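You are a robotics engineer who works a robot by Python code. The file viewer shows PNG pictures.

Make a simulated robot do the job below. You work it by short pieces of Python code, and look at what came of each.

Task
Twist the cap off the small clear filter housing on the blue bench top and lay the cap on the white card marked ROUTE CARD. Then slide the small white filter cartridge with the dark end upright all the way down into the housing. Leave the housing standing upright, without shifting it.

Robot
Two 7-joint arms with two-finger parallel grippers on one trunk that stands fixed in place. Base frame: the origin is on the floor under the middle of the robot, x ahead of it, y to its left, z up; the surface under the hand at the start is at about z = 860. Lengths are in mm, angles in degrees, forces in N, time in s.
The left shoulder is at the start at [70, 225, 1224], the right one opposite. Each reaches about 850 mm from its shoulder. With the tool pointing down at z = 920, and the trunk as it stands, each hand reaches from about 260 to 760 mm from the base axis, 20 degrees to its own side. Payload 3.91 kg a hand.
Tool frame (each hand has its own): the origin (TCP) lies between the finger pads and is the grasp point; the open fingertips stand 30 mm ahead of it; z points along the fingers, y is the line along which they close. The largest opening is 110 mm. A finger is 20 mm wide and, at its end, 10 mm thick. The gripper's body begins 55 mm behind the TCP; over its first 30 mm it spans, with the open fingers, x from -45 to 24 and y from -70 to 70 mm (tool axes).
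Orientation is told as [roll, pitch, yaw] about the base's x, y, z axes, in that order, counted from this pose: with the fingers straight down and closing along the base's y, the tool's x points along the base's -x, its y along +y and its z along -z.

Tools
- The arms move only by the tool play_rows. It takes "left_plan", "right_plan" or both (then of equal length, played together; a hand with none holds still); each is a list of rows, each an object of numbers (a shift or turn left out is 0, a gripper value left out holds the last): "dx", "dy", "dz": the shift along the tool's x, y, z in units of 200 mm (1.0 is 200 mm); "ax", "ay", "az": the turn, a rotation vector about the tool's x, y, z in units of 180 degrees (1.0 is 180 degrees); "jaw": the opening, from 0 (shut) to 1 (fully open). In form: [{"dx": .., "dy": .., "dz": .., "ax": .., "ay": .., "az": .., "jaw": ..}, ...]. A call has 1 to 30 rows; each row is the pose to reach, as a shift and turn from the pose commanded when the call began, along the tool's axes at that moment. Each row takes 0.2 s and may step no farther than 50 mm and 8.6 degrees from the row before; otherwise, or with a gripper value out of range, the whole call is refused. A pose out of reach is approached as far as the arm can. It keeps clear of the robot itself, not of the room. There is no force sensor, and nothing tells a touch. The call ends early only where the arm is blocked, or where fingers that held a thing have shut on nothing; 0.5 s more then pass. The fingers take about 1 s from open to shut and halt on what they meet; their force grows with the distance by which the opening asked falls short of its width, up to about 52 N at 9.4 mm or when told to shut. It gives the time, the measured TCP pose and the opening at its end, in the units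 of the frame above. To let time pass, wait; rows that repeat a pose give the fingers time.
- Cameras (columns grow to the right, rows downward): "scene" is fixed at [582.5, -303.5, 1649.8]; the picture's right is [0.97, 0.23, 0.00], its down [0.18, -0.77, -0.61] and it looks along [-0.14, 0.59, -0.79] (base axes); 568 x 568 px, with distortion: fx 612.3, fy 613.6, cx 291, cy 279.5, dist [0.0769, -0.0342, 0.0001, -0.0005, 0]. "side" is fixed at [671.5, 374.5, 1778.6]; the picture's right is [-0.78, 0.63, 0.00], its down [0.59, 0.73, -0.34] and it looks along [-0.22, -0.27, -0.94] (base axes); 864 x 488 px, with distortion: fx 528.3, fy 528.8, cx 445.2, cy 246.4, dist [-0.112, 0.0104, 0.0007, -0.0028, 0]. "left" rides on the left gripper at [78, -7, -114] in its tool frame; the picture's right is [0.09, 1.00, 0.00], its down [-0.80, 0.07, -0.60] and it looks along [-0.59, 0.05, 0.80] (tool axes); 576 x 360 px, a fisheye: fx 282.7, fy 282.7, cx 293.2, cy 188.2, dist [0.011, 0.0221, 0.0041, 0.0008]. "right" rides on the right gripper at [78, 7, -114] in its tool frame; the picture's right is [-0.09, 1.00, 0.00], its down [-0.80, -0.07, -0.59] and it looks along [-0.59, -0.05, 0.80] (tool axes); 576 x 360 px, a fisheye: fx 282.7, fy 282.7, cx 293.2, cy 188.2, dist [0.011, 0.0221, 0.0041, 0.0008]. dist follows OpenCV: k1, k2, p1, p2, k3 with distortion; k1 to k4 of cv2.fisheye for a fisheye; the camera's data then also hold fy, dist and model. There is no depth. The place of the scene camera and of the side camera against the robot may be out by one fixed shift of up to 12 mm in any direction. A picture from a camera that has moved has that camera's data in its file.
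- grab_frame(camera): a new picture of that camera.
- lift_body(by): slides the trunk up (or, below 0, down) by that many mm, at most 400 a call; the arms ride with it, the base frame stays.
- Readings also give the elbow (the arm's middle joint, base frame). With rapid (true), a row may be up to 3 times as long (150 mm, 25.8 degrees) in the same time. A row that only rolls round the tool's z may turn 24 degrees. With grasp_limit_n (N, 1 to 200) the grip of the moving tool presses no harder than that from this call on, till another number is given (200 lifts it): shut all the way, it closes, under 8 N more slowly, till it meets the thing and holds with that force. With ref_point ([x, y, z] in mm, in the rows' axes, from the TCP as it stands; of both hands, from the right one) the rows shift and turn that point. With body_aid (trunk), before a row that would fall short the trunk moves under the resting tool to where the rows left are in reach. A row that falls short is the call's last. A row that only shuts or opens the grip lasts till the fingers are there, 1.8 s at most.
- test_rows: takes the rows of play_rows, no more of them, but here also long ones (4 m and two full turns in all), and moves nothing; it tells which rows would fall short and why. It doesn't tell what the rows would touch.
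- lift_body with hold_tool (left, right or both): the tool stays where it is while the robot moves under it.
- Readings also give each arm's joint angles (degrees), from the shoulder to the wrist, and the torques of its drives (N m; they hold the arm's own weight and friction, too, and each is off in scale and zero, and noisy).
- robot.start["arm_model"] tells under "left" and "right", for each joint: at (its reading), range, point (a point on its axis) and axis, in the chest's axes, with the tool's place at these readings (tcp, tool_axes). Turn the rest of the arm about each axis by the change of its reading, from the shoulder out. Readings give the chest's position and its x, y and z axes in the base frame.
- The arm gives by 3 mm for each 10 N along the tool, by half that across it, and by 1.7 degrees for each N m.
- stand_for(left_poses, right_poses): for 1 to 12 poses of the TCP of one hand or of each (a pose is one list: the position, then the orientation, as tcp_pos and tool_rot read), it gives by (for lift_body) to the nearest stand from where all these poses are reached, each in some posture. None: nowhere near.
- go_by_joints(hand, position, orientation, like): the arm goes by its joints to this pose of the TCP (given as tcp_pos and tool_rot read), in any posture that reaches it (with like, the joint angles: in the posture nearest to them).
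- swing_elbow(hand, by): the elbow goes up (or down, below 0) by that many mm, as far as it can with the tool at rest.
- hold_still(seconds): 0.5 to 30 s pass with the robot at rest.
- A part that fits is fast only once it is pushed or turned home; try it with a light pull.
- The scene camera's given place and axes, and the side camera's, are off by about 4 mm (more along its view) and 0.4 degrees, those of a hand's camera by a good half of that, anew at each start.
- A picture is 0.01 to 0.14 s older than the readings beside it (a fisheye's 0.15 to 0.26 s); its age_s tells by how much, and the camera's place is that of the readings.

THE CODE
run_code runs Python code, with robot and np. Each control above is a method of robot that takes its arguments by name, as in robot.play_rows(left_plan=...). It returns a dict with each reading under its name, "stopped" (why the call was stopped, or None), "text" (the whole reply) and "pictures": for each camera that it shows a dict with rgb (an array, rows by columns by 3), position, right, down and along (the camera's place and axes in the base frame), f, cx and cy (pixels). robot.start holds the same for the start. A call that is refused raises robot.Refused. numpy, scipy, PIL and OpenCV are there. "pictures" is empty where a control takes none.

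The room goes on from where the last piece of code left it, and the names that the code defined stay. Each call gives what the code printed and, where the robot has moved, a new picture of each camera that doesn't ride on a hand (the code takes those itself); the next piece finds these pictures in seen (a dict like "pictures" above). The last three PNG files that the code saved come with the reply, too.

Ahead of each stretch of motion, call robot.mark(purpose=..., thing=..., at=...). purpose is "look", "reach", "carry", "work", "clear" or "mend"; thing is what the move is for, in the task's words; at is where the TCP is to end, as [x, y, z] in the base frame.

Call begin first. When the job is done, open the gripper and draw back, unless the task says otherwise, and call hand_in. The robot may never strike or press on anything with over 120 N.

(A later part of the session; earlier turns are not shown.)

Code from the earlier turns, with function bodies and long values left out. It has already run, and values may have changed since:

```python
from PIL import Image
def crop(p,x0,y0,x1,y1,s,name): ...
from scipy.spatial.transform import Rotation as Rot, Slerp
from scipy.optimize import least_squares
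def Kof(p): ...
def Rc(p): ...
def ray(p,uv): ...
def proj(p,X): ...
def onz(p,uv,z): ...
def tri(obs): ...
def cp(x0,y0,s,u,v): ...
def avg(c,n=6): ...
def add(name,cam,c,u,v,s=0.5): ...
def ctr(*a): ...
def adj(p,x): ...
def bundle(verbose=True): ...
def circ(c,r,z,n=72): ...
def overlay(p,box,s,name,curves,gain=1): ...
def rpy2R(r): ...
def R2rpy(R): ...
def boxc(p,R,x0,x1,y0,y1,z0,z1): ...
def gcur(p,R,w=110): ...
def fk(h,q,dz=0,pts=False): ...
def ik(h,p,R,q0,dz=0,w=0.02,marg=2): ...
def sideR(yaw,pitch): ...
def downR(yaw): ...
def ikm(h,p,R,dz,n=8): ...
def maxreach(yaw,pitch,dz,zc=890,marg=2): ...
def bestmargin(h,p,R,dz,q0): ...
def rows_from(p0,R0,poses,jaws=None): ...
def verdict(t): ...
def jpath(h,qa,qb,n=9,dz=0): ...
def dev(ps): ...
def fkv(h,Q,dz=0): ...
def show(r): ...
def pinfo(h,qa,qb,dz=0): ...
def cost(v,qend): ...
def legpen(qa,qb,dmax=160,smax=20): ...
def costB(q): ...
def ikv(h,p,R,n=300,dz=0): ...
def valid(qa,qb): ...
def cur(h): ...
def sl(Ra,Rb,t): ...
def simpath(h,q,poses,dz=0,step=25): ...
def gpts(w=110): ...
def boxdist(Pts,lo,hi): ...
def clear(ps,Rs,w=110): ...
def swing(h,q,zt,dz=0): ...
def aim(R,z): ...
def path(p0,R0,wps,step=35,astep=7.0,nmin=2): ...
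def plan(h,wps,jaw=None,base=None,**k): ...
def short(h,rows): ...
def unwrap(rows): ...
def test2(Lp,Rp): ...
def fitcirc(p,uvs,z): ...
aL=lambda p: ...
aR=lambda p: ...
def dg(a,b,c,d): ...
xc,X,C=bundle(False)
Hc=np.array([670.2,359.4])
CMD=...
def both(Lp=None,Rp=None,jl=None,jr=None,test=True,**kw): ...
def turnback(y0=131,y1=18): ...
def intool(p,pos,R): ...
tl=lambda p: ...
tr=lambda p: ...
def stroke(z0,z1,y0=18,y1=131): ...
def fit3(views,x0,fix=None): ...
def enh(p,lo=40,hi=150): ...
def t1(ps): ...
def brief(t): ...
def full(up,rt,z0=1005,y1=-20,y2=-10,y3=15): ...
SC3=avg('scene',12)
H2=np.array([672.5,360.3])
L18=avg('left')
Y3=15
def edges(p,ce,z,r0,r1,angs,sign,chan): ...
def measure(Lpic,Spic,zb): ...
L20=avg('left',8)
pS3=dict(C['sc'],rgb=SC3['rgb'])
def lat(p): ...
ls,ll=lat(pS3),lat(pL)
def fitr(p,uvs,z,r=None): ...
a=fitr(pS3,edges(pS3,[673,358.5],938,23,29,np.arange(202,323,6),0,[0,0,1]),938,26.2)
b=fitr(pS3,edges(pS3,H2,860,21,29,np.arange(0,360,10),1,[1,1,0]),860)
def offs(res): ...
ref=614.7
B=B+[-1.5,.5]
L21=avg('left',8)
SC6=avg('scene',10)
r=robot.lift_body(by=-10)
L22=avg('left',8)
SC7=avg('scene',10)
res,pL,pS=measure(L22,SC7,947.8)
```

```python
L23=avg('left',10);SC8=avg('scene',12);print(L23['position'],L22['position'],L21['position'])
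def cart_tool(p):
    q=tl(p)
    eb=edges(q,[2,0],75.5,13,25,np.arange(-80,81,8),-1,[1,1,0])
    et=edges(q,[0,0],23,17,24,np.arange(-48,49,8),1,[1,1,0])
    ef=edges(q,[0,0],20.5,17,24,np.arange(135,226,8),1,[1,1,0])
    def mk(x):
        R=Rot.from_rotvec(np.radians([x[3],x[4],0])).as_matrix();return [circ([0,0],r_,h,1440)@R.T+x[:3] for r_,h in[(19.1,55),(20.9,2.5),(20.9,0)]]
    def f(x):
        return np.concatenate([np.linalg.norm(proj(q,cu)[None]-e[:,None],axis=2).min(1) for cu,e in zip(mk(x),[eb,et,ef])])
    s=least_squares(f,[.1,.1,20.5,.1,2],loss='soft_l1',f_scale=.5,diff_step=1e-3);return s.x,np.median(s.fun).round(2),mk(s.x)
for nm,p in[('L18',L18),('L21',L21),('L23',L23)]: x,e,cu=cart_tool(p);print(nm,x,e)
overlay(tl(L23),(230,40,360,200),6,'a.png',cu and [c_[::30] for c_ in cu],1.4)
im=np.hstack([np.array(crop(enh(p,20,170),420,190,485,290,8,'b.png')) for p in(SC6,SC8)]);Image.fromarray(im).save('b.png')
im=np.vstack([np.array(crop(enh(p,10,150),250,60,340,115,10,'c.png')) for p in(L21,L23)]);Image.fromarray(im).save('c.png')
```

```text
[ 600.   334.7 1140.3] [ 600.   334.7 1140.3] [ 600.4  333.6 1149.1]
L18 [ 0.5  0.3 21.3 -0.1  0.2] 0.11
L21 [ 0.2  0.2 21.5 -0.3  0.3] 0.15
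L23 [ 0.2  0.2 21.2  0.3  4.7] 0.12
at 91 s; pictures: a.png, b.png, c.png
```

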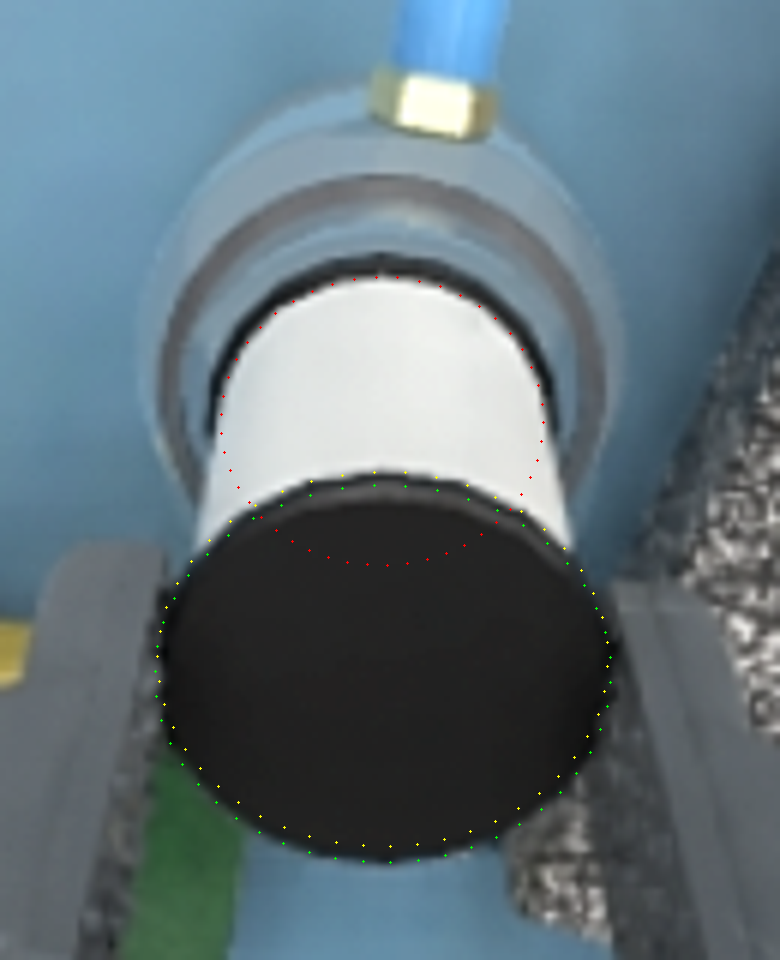

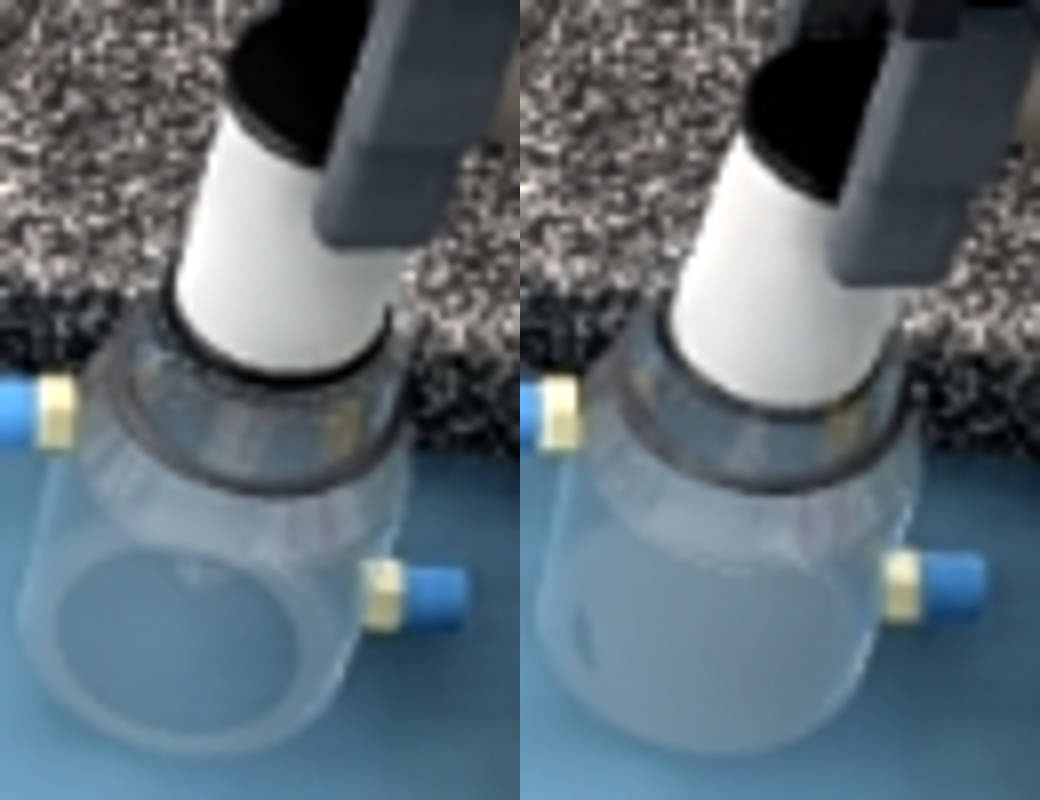

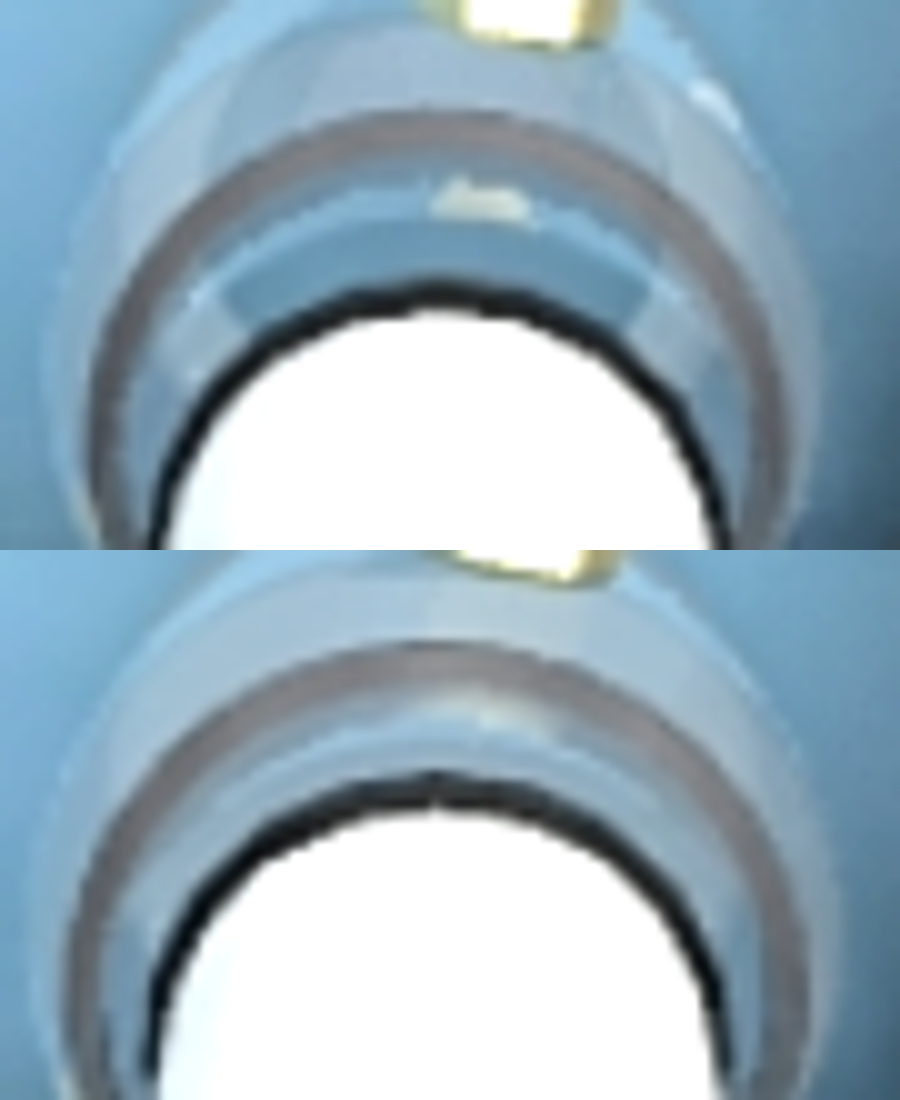

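```python
CMD['left']=(CMD['left'][0]-[0,0,10],CMD['left'][1]);CMD['right']=cur('right')
p0,R0_=CMD['left'];piv=np.array([0,0,22.])
Rt=R0_@Rot.from_euler('y',-4.6,degrees=True).as_matrix()
top=p0+R0_@piv+[-.5,0,2]
print(Rt@Rot.from_euler('y',4.7,degrees=True).apply([0,0,100]))
Lp=[]
for t in(.25,.6,.9,1):
    R=sl(R0_,Rt,t);Lp.append(((p0+R0_@piv)*(1-t)+top*t-R@piv,R))
robot.mark(purpose='mend',thing='filter cartridge upright in the housing',at=Lp[-1][0].tolist())
r=both(Lp)
L24=avg('left',10);SC9=avg('scene',12);print(cart_tool(L24)[:2])
res,pL,pS=measure(L24,SC9,949.5);print(offs(res))
Image.fromarray(np.hstack([np.array(crop(enh(p,20,170),412,190,485,290,8,'b.png')) for p in(SC6,SC9)])).save('b.png')
overlay(tl(L24),(230,40,360,200),6,'a.png',[],1.4)
```

```text
[  -0.2   -0.  -100. ]
t 91.5 stopped None chest [6.7, -1.0, 1409.8]
  left [670.5, 361.2, 1027.5] [0.0, -4.4, 14.9] w 39.8 q [49.0, 13.0, 8.9, 40.7, -27.0, -85.9, 26.4] tau [20.83, 2.57, 0.59, 8.68, -0.17, -0.03, 0.15] elb [301.7, 294.4, 1232.2]
  right [499.7, -380.1, 1405.2] [0.2, 58.0, 165.2] w 100.4 q [108.1, 85.2, -72.4, 127.8, -83.5, -25.1, -38.9] tau [8.16, -3.55, 7.16, -2.6, 1.15, -0.74, -0.09] elb [110.6, -522.3, 1427.6]
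   ["left joints allow a turn about the tool's z of: [230.0, -230.0]"]
  err left [-0.8  0.8 -0.4] [-0.1  0.2 -0.1]
  err right [-0.1  0.3 -0.3] [0. 0. 0.]
(array([ 0.3,  0.2, 21. ,  0.3,  4.7]), np.float64(0.16))
left ring (array([670.6, 359.7,  26.2]), np.float64(1.1129572887607253)) cart (array([671.7, 360.3,  19.3]), np.float64(0.16893537816646642)) top (array([670.9, 360.3,  20.6]), np.float64(0.20293421505336795)) cart-ring [1.2 0.6]
scene ring (array([671. , 357.8,  25.8]), np.float64(1.2486061046597676)) cart (array([670.7, 361.2,  19.3]), np.float64(0.34854960279592717)) top (array([672.5, 362.7,  23. ]), np.float64(0.5259655364549438)) cart-ring [-0.3  3.4]
[-2.1 -0.7]
at 91 s; pictures: scene, side, b.png, a.png
```

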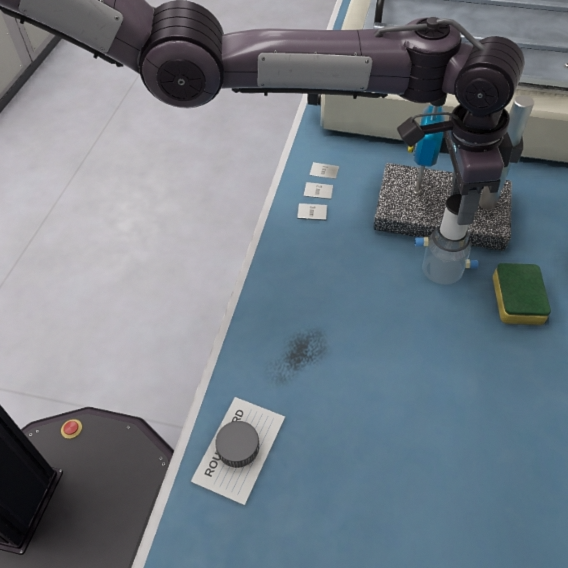

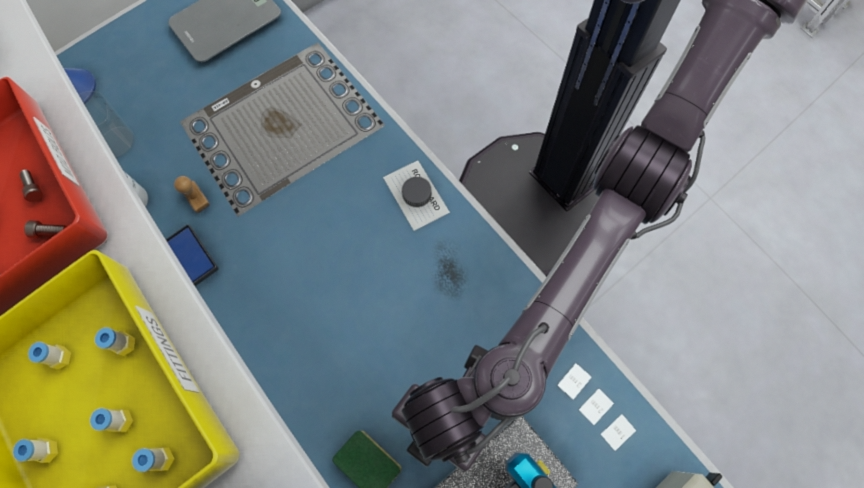

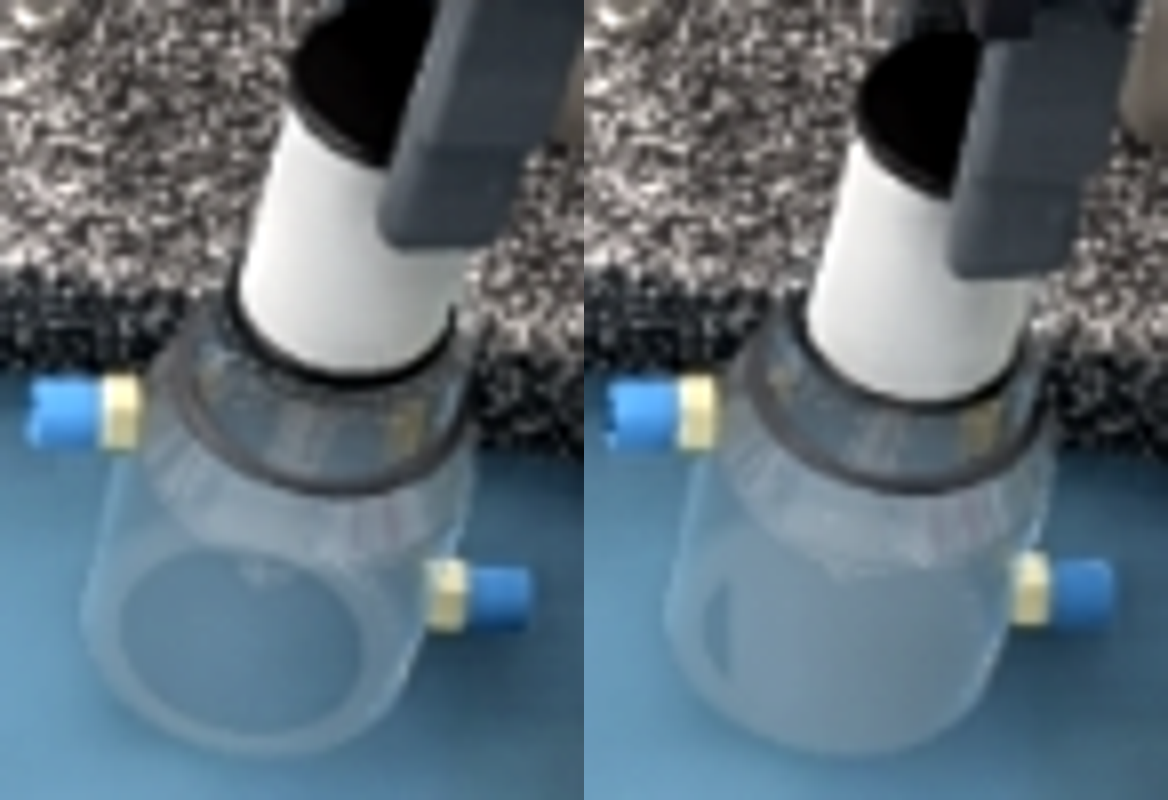

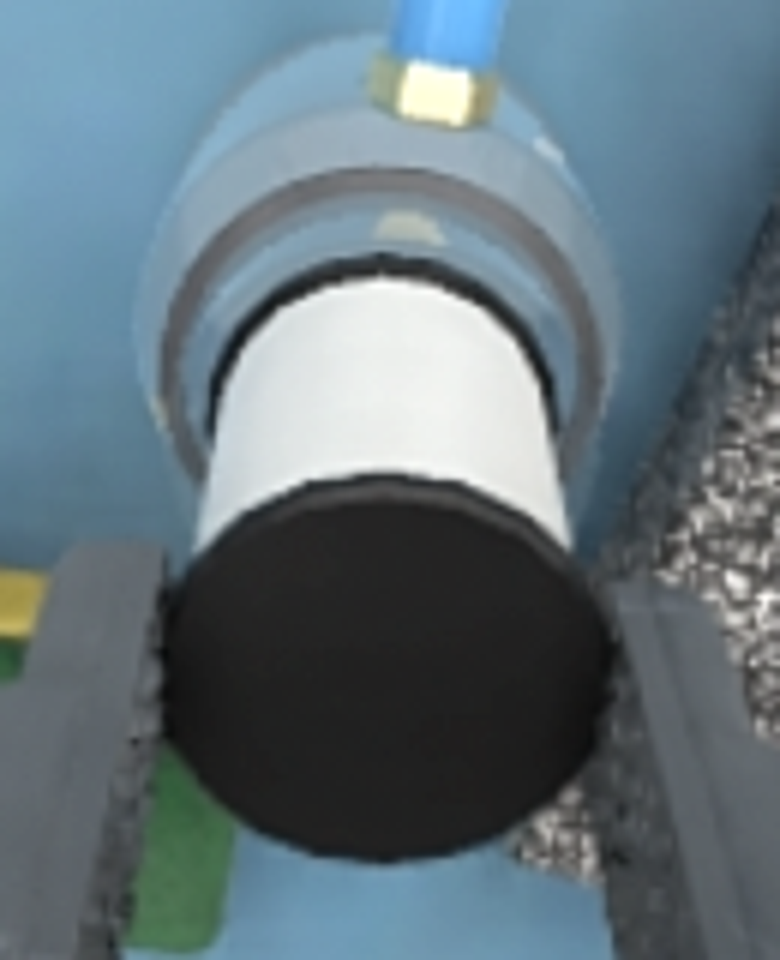

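```python
p0,Rt=CMD['left']
robot.mark(purpose='mend',thing='filter cartridge centred in the housing',at=(p0+[2.6,0,-1]).tolist())
r=both([(p0+[1.3,-.1,0],Rt),(p0+[2.6,-.2,-1],Rt)])
def look(zb):
    Lx=avg('left',10);Sx=avg('scene',12);print(cart_tool(Lx)[:2])
    res,pL,pS=measure(Lx,Sx,zb);print(offs(res))
    Image.fromarray(np.hstack([np.array(crop(enh(p,20,170),412,190,485,290,8,'b.png')) for p in(SC6,Sx)])).save('b.png')
    overlay(tl(Lx),(230,40,360,200),6,'a.png',[],1.4);return Lx,Sx
L25,SC10=look(948.5)
```

```text
t 92.2 stopped None chest [6.8, -1.0, 1409.8]
  left [673.0, 360.0, 1025.8] [-0.1, -4.3, 14.9] w 39.8 q [49.9, 13.1, 8.2, 39.2, -26.4, -85.2, 26.1] tau [21.36, 3.04, 0.86, 8.31, -0.16, 0.06, 0.08] elb [305.2, 296.7, 1237.0]
  right [499.9, -380.0, 1405.1] [0.2, 58.0, 165.2] w 100.4 q [108.1, 85.2, -72.4, 127.8, -83.5, -25.1, -38.9] tau [8.85, -2.55, 6.8, -2.39, 1.12, -0.77, -0.16] elb [110.6, -522.3, 1427.6]
   ["left joints allow a turn about the tool's z of: [230.0, -220.0]"]
  err left [-0.9 -0.2 -1.1] [-0.2  0.3 -0.1]
  err right [ 0.1  0.4 -0.4] [0. 0. 0.]
(array([ 0.3,  0.3, 21. ,  0.3,  4.6]), np.float64(0.14))
left ring (array([670.8, 359.8,  26.2]), np.float64(1.1688876168884939)) cart (array([672.5, 359.8,  19.3]), np.float64(0.20809303232343979)) top (array([670.5, 359.1,  19.2]), np.float64(0.8387209798642736)) cart-ring [1.7 0. ]
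scene ring (array([673.3, 357.5,  25.4]), np.float64(1.8057643376268082)) cart (array([672.8, 360.7,  19.2]), np.float64(0.30077687225490735)) top (array([674.2, 362.1,  22.9]), np.float64(0.9769963938467789)) cart-ring [-0.5  3.1]
[ 0.1 -0.6]
at 92 s; pictures: scene, side, b.png, a.png
```

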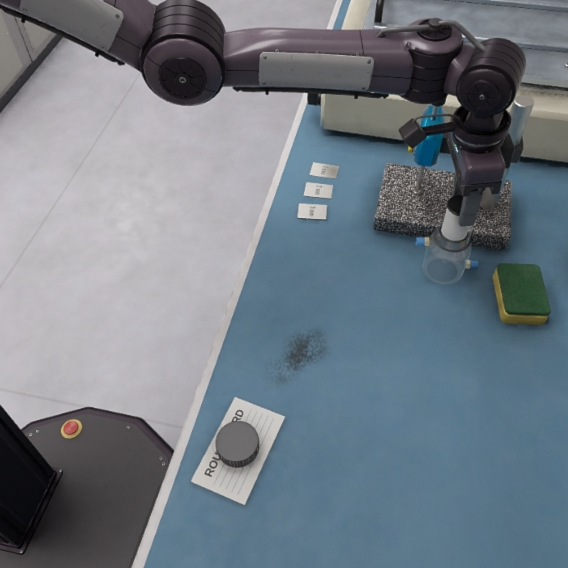

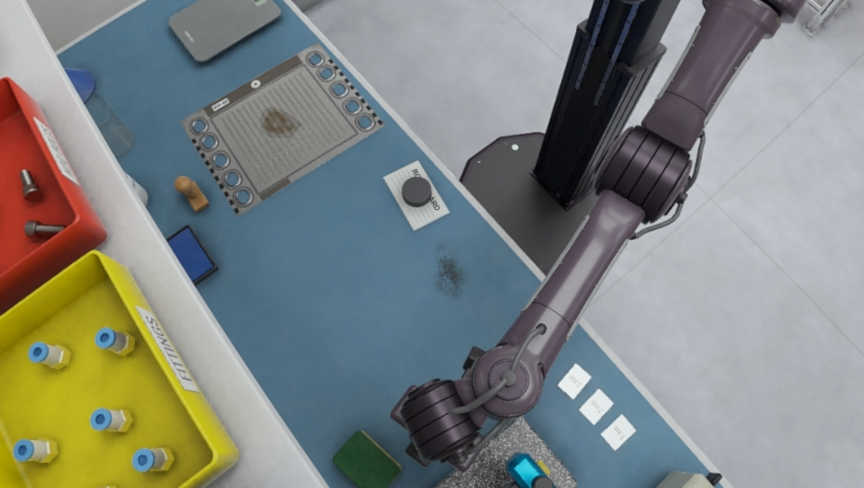

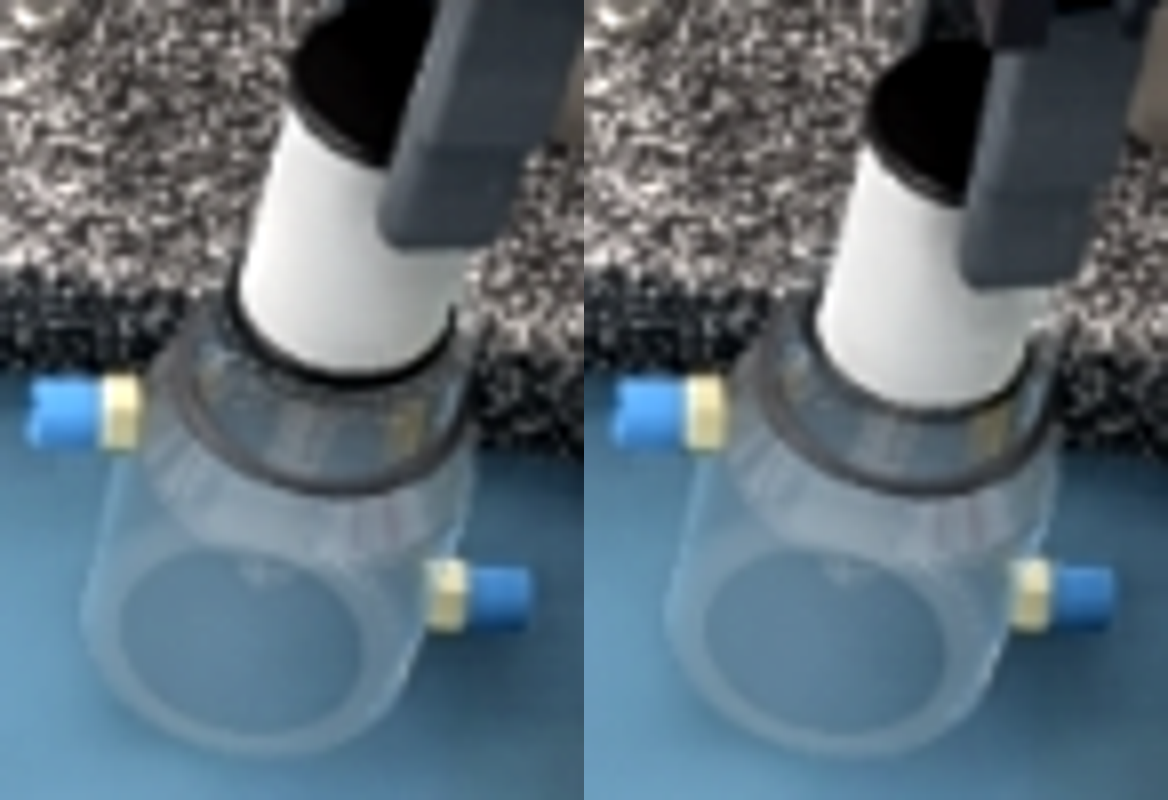

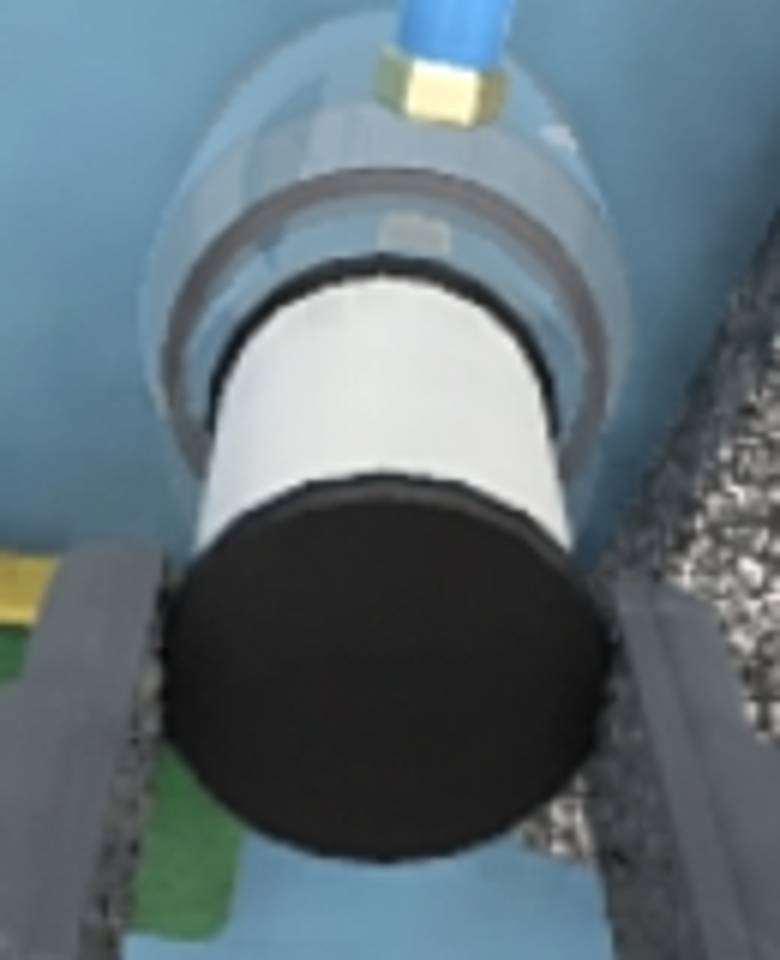

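```python
p0,Rt=CMD['left']
robot.mark(purpose='work',thing='filter cartridge into the housing',at=[p0[0],p0[1],988])
r=both([(p0+[.3,.3,-d],Rt) for d in(1,3,5,7,9,11,12)])
L26,SC11=look(936.5)
```

```text
t 93.8 stopped None chest [6.8, -0.9, 1409.8]
  left [673.6, 359.8, 1015.1] [-0.1, -4.3, 14.9] w 39.8 q [50.2, 13.3, 7.2, 36.8, -25.4, -83.0, 25.5] tau [20.69, 3.35, 0.43, 8.68, -0.04, 0.09, 0.13] elb [305.0, 299.4, 1237.2]
  right [499.9, -380.0, 1405.2] [0.2, 58.0, 165.2] w 100.4 q [108.1, 85.2, -72.4, 127.8, -83.5, -25.1, -38.9] tau [8.45, -2.89, 6.67, -2.39, 1.07, -0.75, -0.04] elb [110.6, -522.3, 1427.6]
   ["left joints allow a turn about the tool's z of: [220.0, -220.0]"]
  err left [-0.6 -0.7  0.2] [-0.2  0.3 -0.1]
  err right [ 0.1  0.4 -0.3] [0. 0. 0.]
(array([ 0.2,  0.3, 21.2,  0.3,  4.6]), np.float64(0.19))
left ring (array([672.5, 358.8,  26.4]), np.float64(1.2386320693027812)) cart (array([674.1, 359.4,  19.4]), np.float64(0.27280167279888445)) top (array([671.6, 358.7,  19. ]), np.float64(0.8802548791882465)) cart-ring [1.7 0.6]
scene ring (array([673. , 357. ,  25.5]), np.float64(1.8425522021439917)) cart (array([673.1, 360.8,  19. ]), np.float64(0.46522442439491485)) top (array([677.2, 364.1,  25.7]), np.float64(0.3370295209269223)) cart-ring [0.1 3.7]
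[0.5 0.1]
at 94 s; pictures: scene, side, b.png, a.png
```

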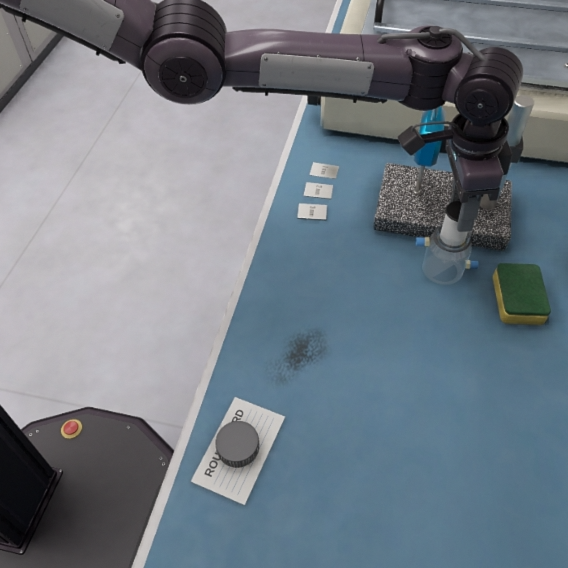

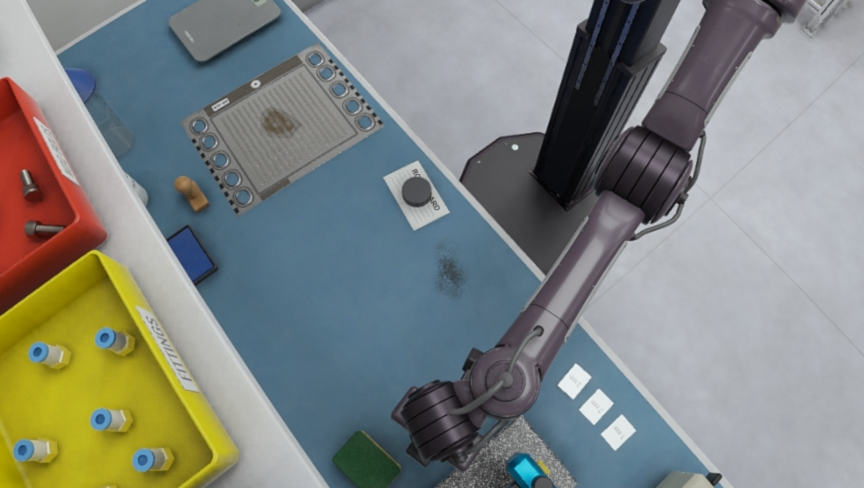

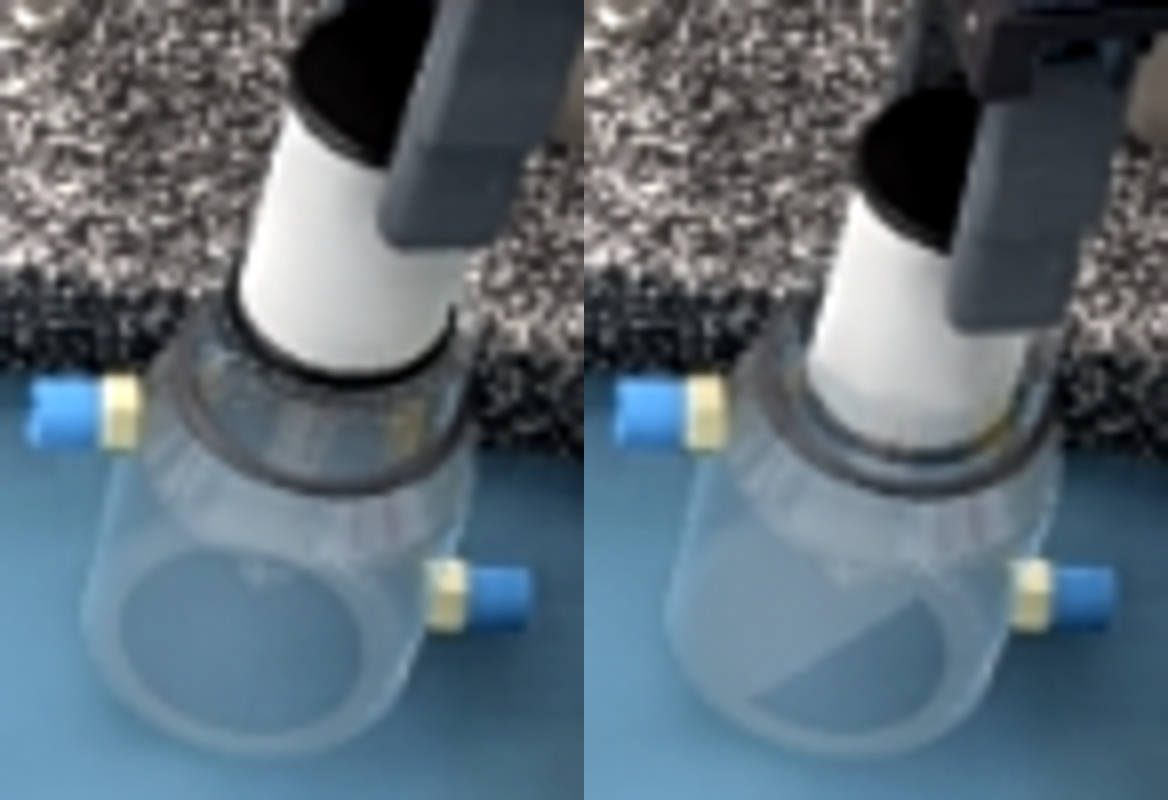

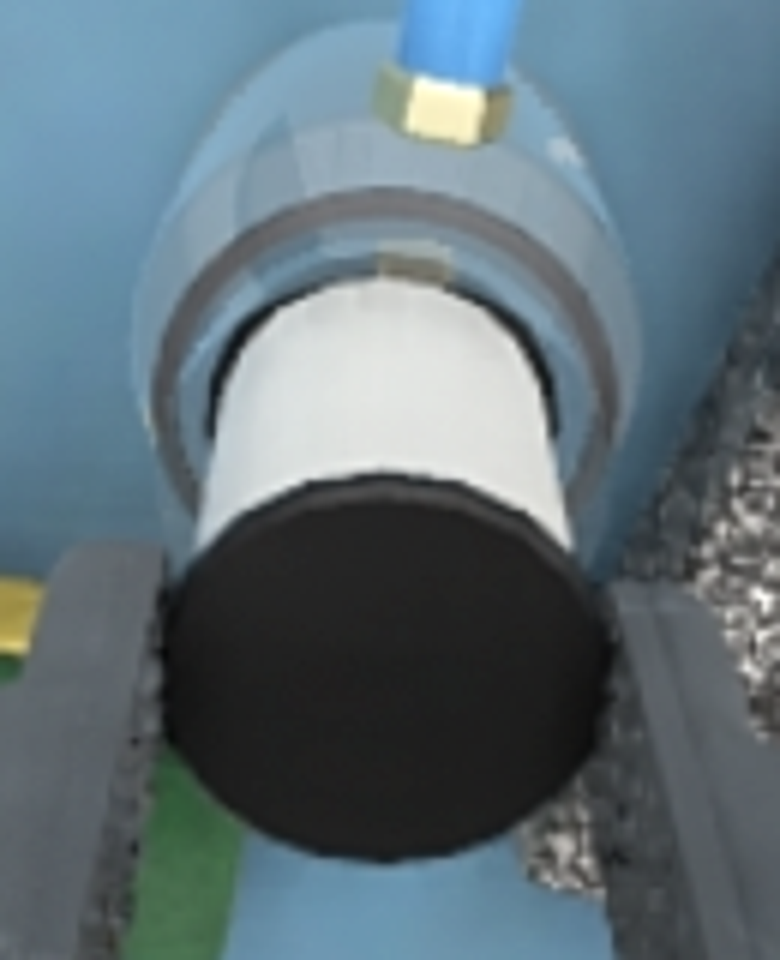

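```python
p0,Rt=CMD['left'];print(p0)
r=both([(p0+[-.2,.3,-d],Rt) for d in(1,3,5.5,8,10.5,13,15.5,18,20.5,23,25,26.5)])
L27,SC12=look(910)
```

```text
[ 674.2  360.5 1014.9]
t 96.4 stopped None chest [6.6, -1.2, 1409.9]
  left [674.0, 360.0, 987.3] [0.0, -4.5, 14.9] w 39.8 q [51.5, 13.7, 4.8, 30.6, -22.7, -77.7, 23.7] tau [19.67, 3.2, 0.3, 7.35, -0.06, 0.02, 0.08] elb [313.1, 293.7, 1242.0]
  right [499.7, -380.3, 1405.2] [0.2, 58.0, 165.2] w 100.4 q [108.1, 85.2, -72.4, 127.8, -83.5, -25.1, -38.9] tau [8.33, -3.17, 7.26, -2.76, 1.1, -0.8, -0.07] elb [110.6, -522.3, 1427.6]
   ["left joints allow a turn about the tool's z of: [210.0, -210.0]"]
  err left [ 0.  -0.8 -1.1] [-0.   0.1 -0.1]
  err right [-0.1  0.1 -0.3] [0. 0. 0.]
(array([-0.3,  0.4, 22.3,  0.2,  3.6]), np.float64(0.26))
left ring (array([672.6, 359.8,  26.4]), np.float64(2.503700404199833)) cart (array([677.4, 361.3,  20.8]), np.float64(0.8117487069880625)) top (array([674.1, 360.5,  20.9]), np.float64(0.1402117188666736)) cart-ring [4.8 1.5]
scene ring (array([672.6, 357.4,  25.7]), np.float64(1.871696650851291)) cart (array([673.5, 361.7,  19. ]), np.float64(0.3788463949941949)) top (array([674.5, 362.1,  21.4]), np.float64(0.408663882048355)) cart-ring [0.9 4.3]
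[ 0.7 -0.1]
at 96 s; pictures: scene, side, b.png, a.png
```

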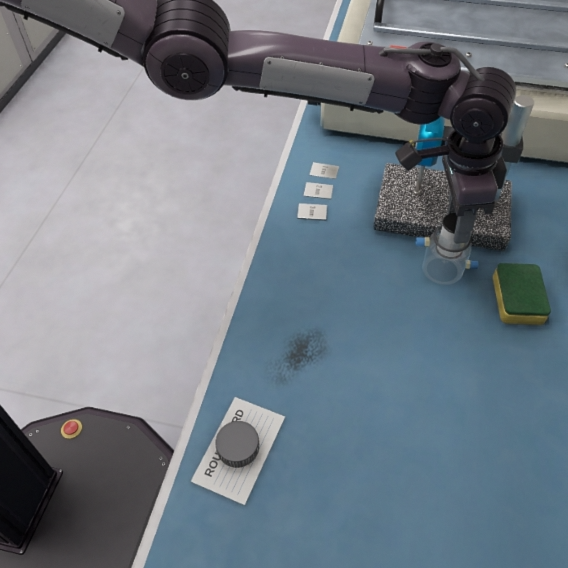

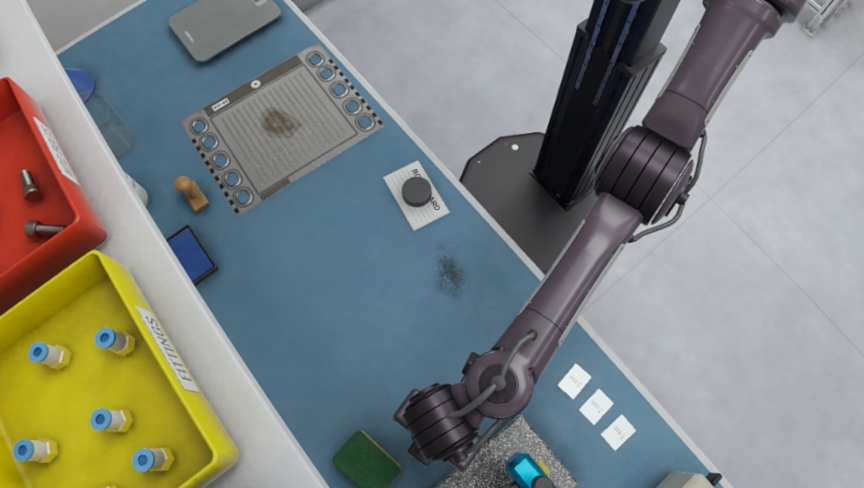

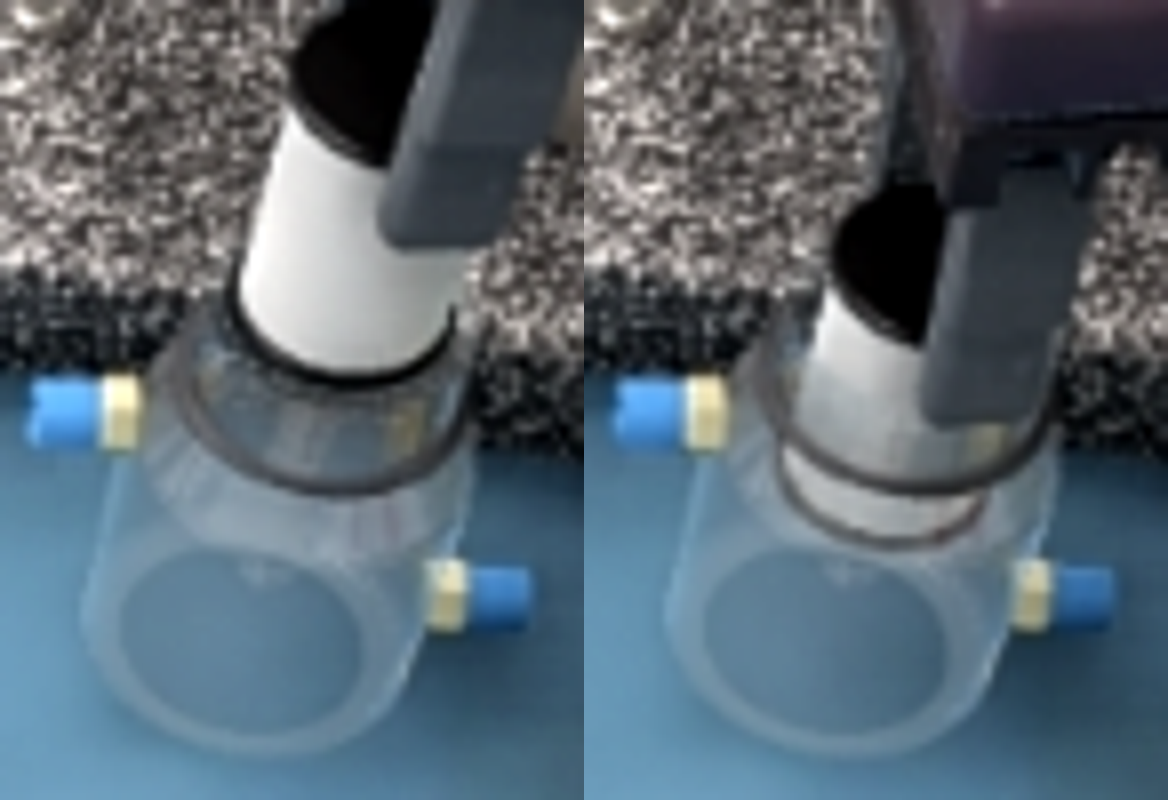

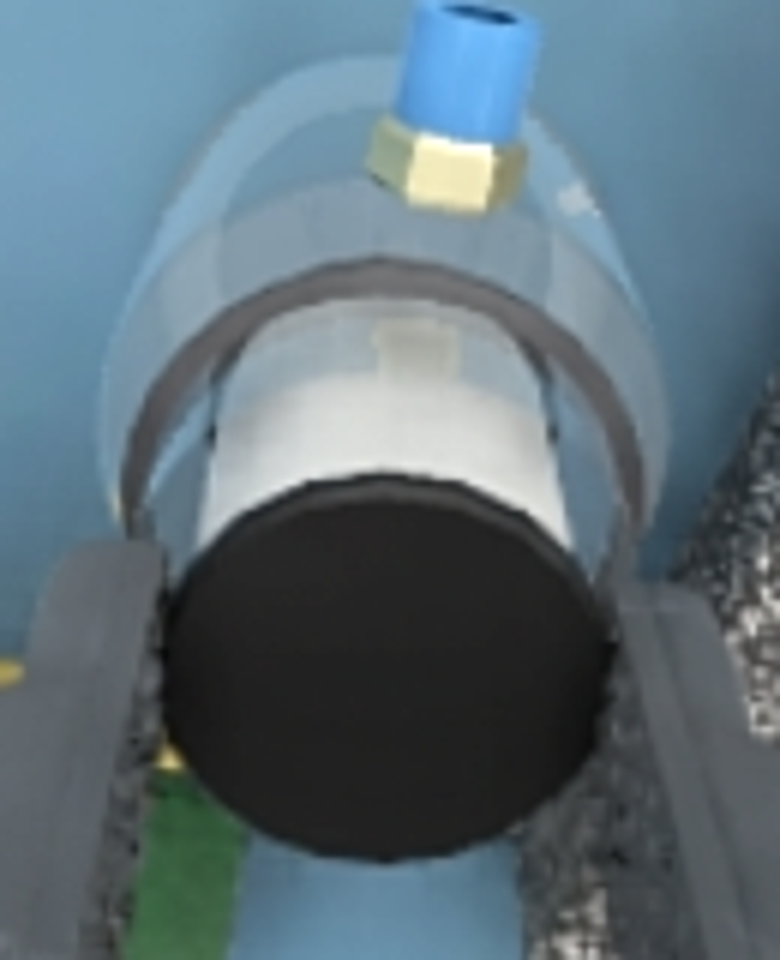

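```python
p0,Rt=CMD['left']
robot.mark(purpose='clear',thing='filter cartridge in the housing',at=p0.tolist())
r=both([(p0,Rt)],jl=58)
L28=avg('left',10);SC13=avg('scene',12)
pS=dict(C['sc'],rgb=SC13['rgb'])
overlay(pS,(412,200,485,290),11,'b.png',[circ(H2,21,861),circ(H2,21,918.5)],1.4)
overlay(tl(L28),(230,40,360,200),6,'a.png',[],1.4)
```

```text
t 97.2 stopped None chest [6.4, -1.1, 1409.8]
  left [674.4, 361.8, 988.5] [0.1, -4.4, 14.9] w 57.9 q [51.7, 13.8, 4.7, 30.1, -22.5, -77.5, 23.5] tau [19.16, 2.97, 0.88, 7.53, -0.24, -0.02, 0.11] elb [309.7, 296.2, 1244.9]
  right [499.9, -380.2, 1405.0] [0.2, 58.0, 165.2] w 100.4 q [108.1, 85.2, -72.5, 127.7, -83.5, -25.1, -38.9] tau [8.48, -3.27, 6.94, -2.4, 1.06, -0.73, -0.1] elb [110.6, -522.3, 1427.6]
   ["left joints allow a turn about the tool's z of: [210.0, -210.0]"]
  err left [0.4 1.  0.1] [ 0.   0.2 -0.1]
  err right [ 0.1  0.2 -0.5] [0. 0. 0.]
at 97 s; pictures: scene, side, b.png, a.png
```

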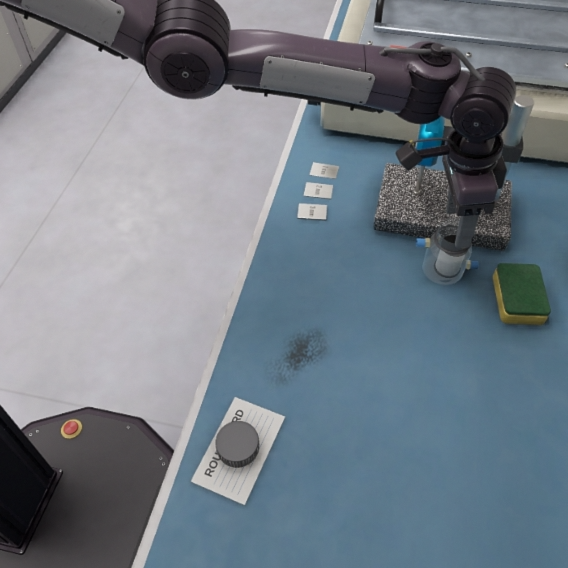

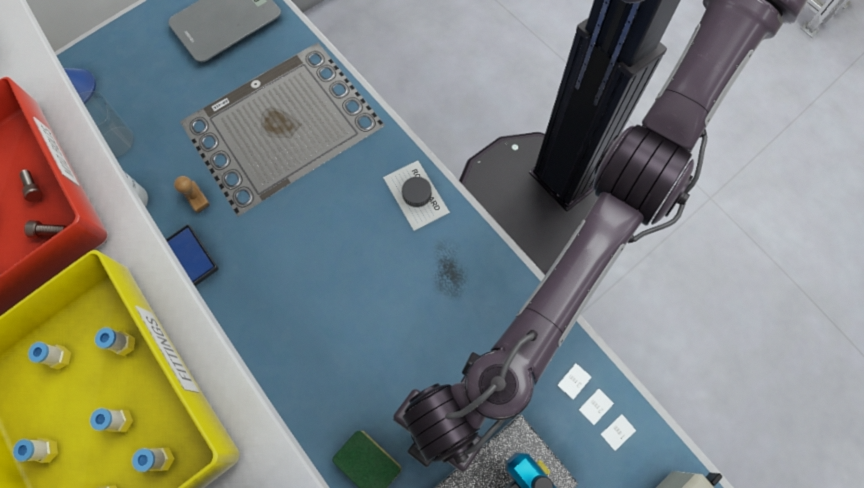

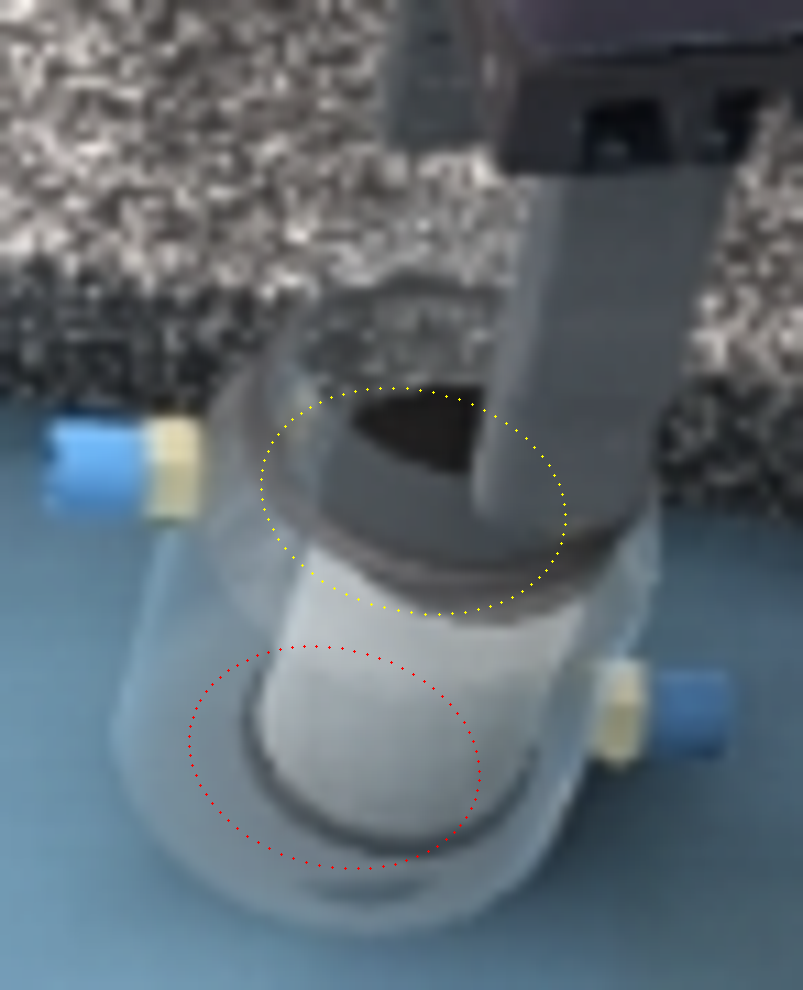

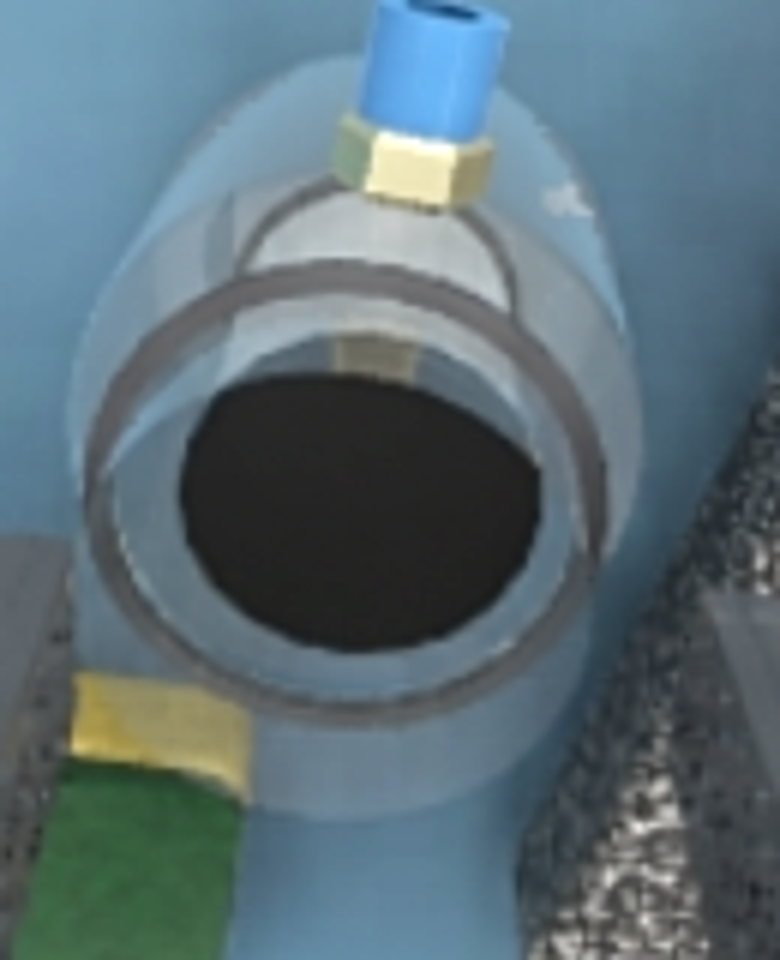

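```python
p0,Rt=CMD['left'];ey=Rt[:,1]
first=[(p0+ey*a+[0,0,b],Rt) for a,b in((1,.5),(2.2,1.5),(3.2,3.5),(3.5,9),(3.5,20))]
Lp=first+path(*first[-1],[((660,330,1040),Rt),((585,235,1045),Rt)],step=32)
robot.mark(purpose='clear',thing='filter housing',at=[585,235,1045])
r=both(Lp,jl=[None]*5+[100]*(len(Lp)-5))
SC14=avg('scene',12);SD14=avg('side',12);L29=avg('left')
overlay(dict(C['sc'],rgb=SC14['rgb']),(412,200,485,290),11,'a.png',[circ(Hc,32,862)],1.4)
crop(SD14,400,395,480,475,10,'b.png');crop(L29,0,0,576,360,2,'c.png')
```

```text
t 100.6 stopped None chest [4.3, -0.7, 1411.0]
  left [584.4, 235.1, 1046.3] [-0.2, -4.4, 14.8] w 99.4 q [27.1, -2.4, 9.9, 80.2, -29.7, -103.9, 35.6] tau [16.76, 0.66, -0.5, 7.87, -0.1, 0.04, 0.07] elb [225.2, 216.0, 1154.2]
  right [500.0, -381.3, 1404.2] [0.1, 58.0, 165.1] w 100.4 q [108.0, 85.1, -72.5, 127.7, -83.5, -25.2, -38.9] tau [8.61, -3.32, 6.82, -2.49, 1.09, -0.81, 0.01] elb [111.9, -522.9, 1431.2]
   ["left joints allow a turn about the tool's z of: [0.0, -220.0]"]
  err left [-0.6  0.1  1.3] [-0.2  0.1 -0.2]
  err right [ 0.2 -0.9 -1.3] [ 0.1 -0.  -0. ]
at 101 s; pictures: scene, side, a.png, b.png, c.png
```

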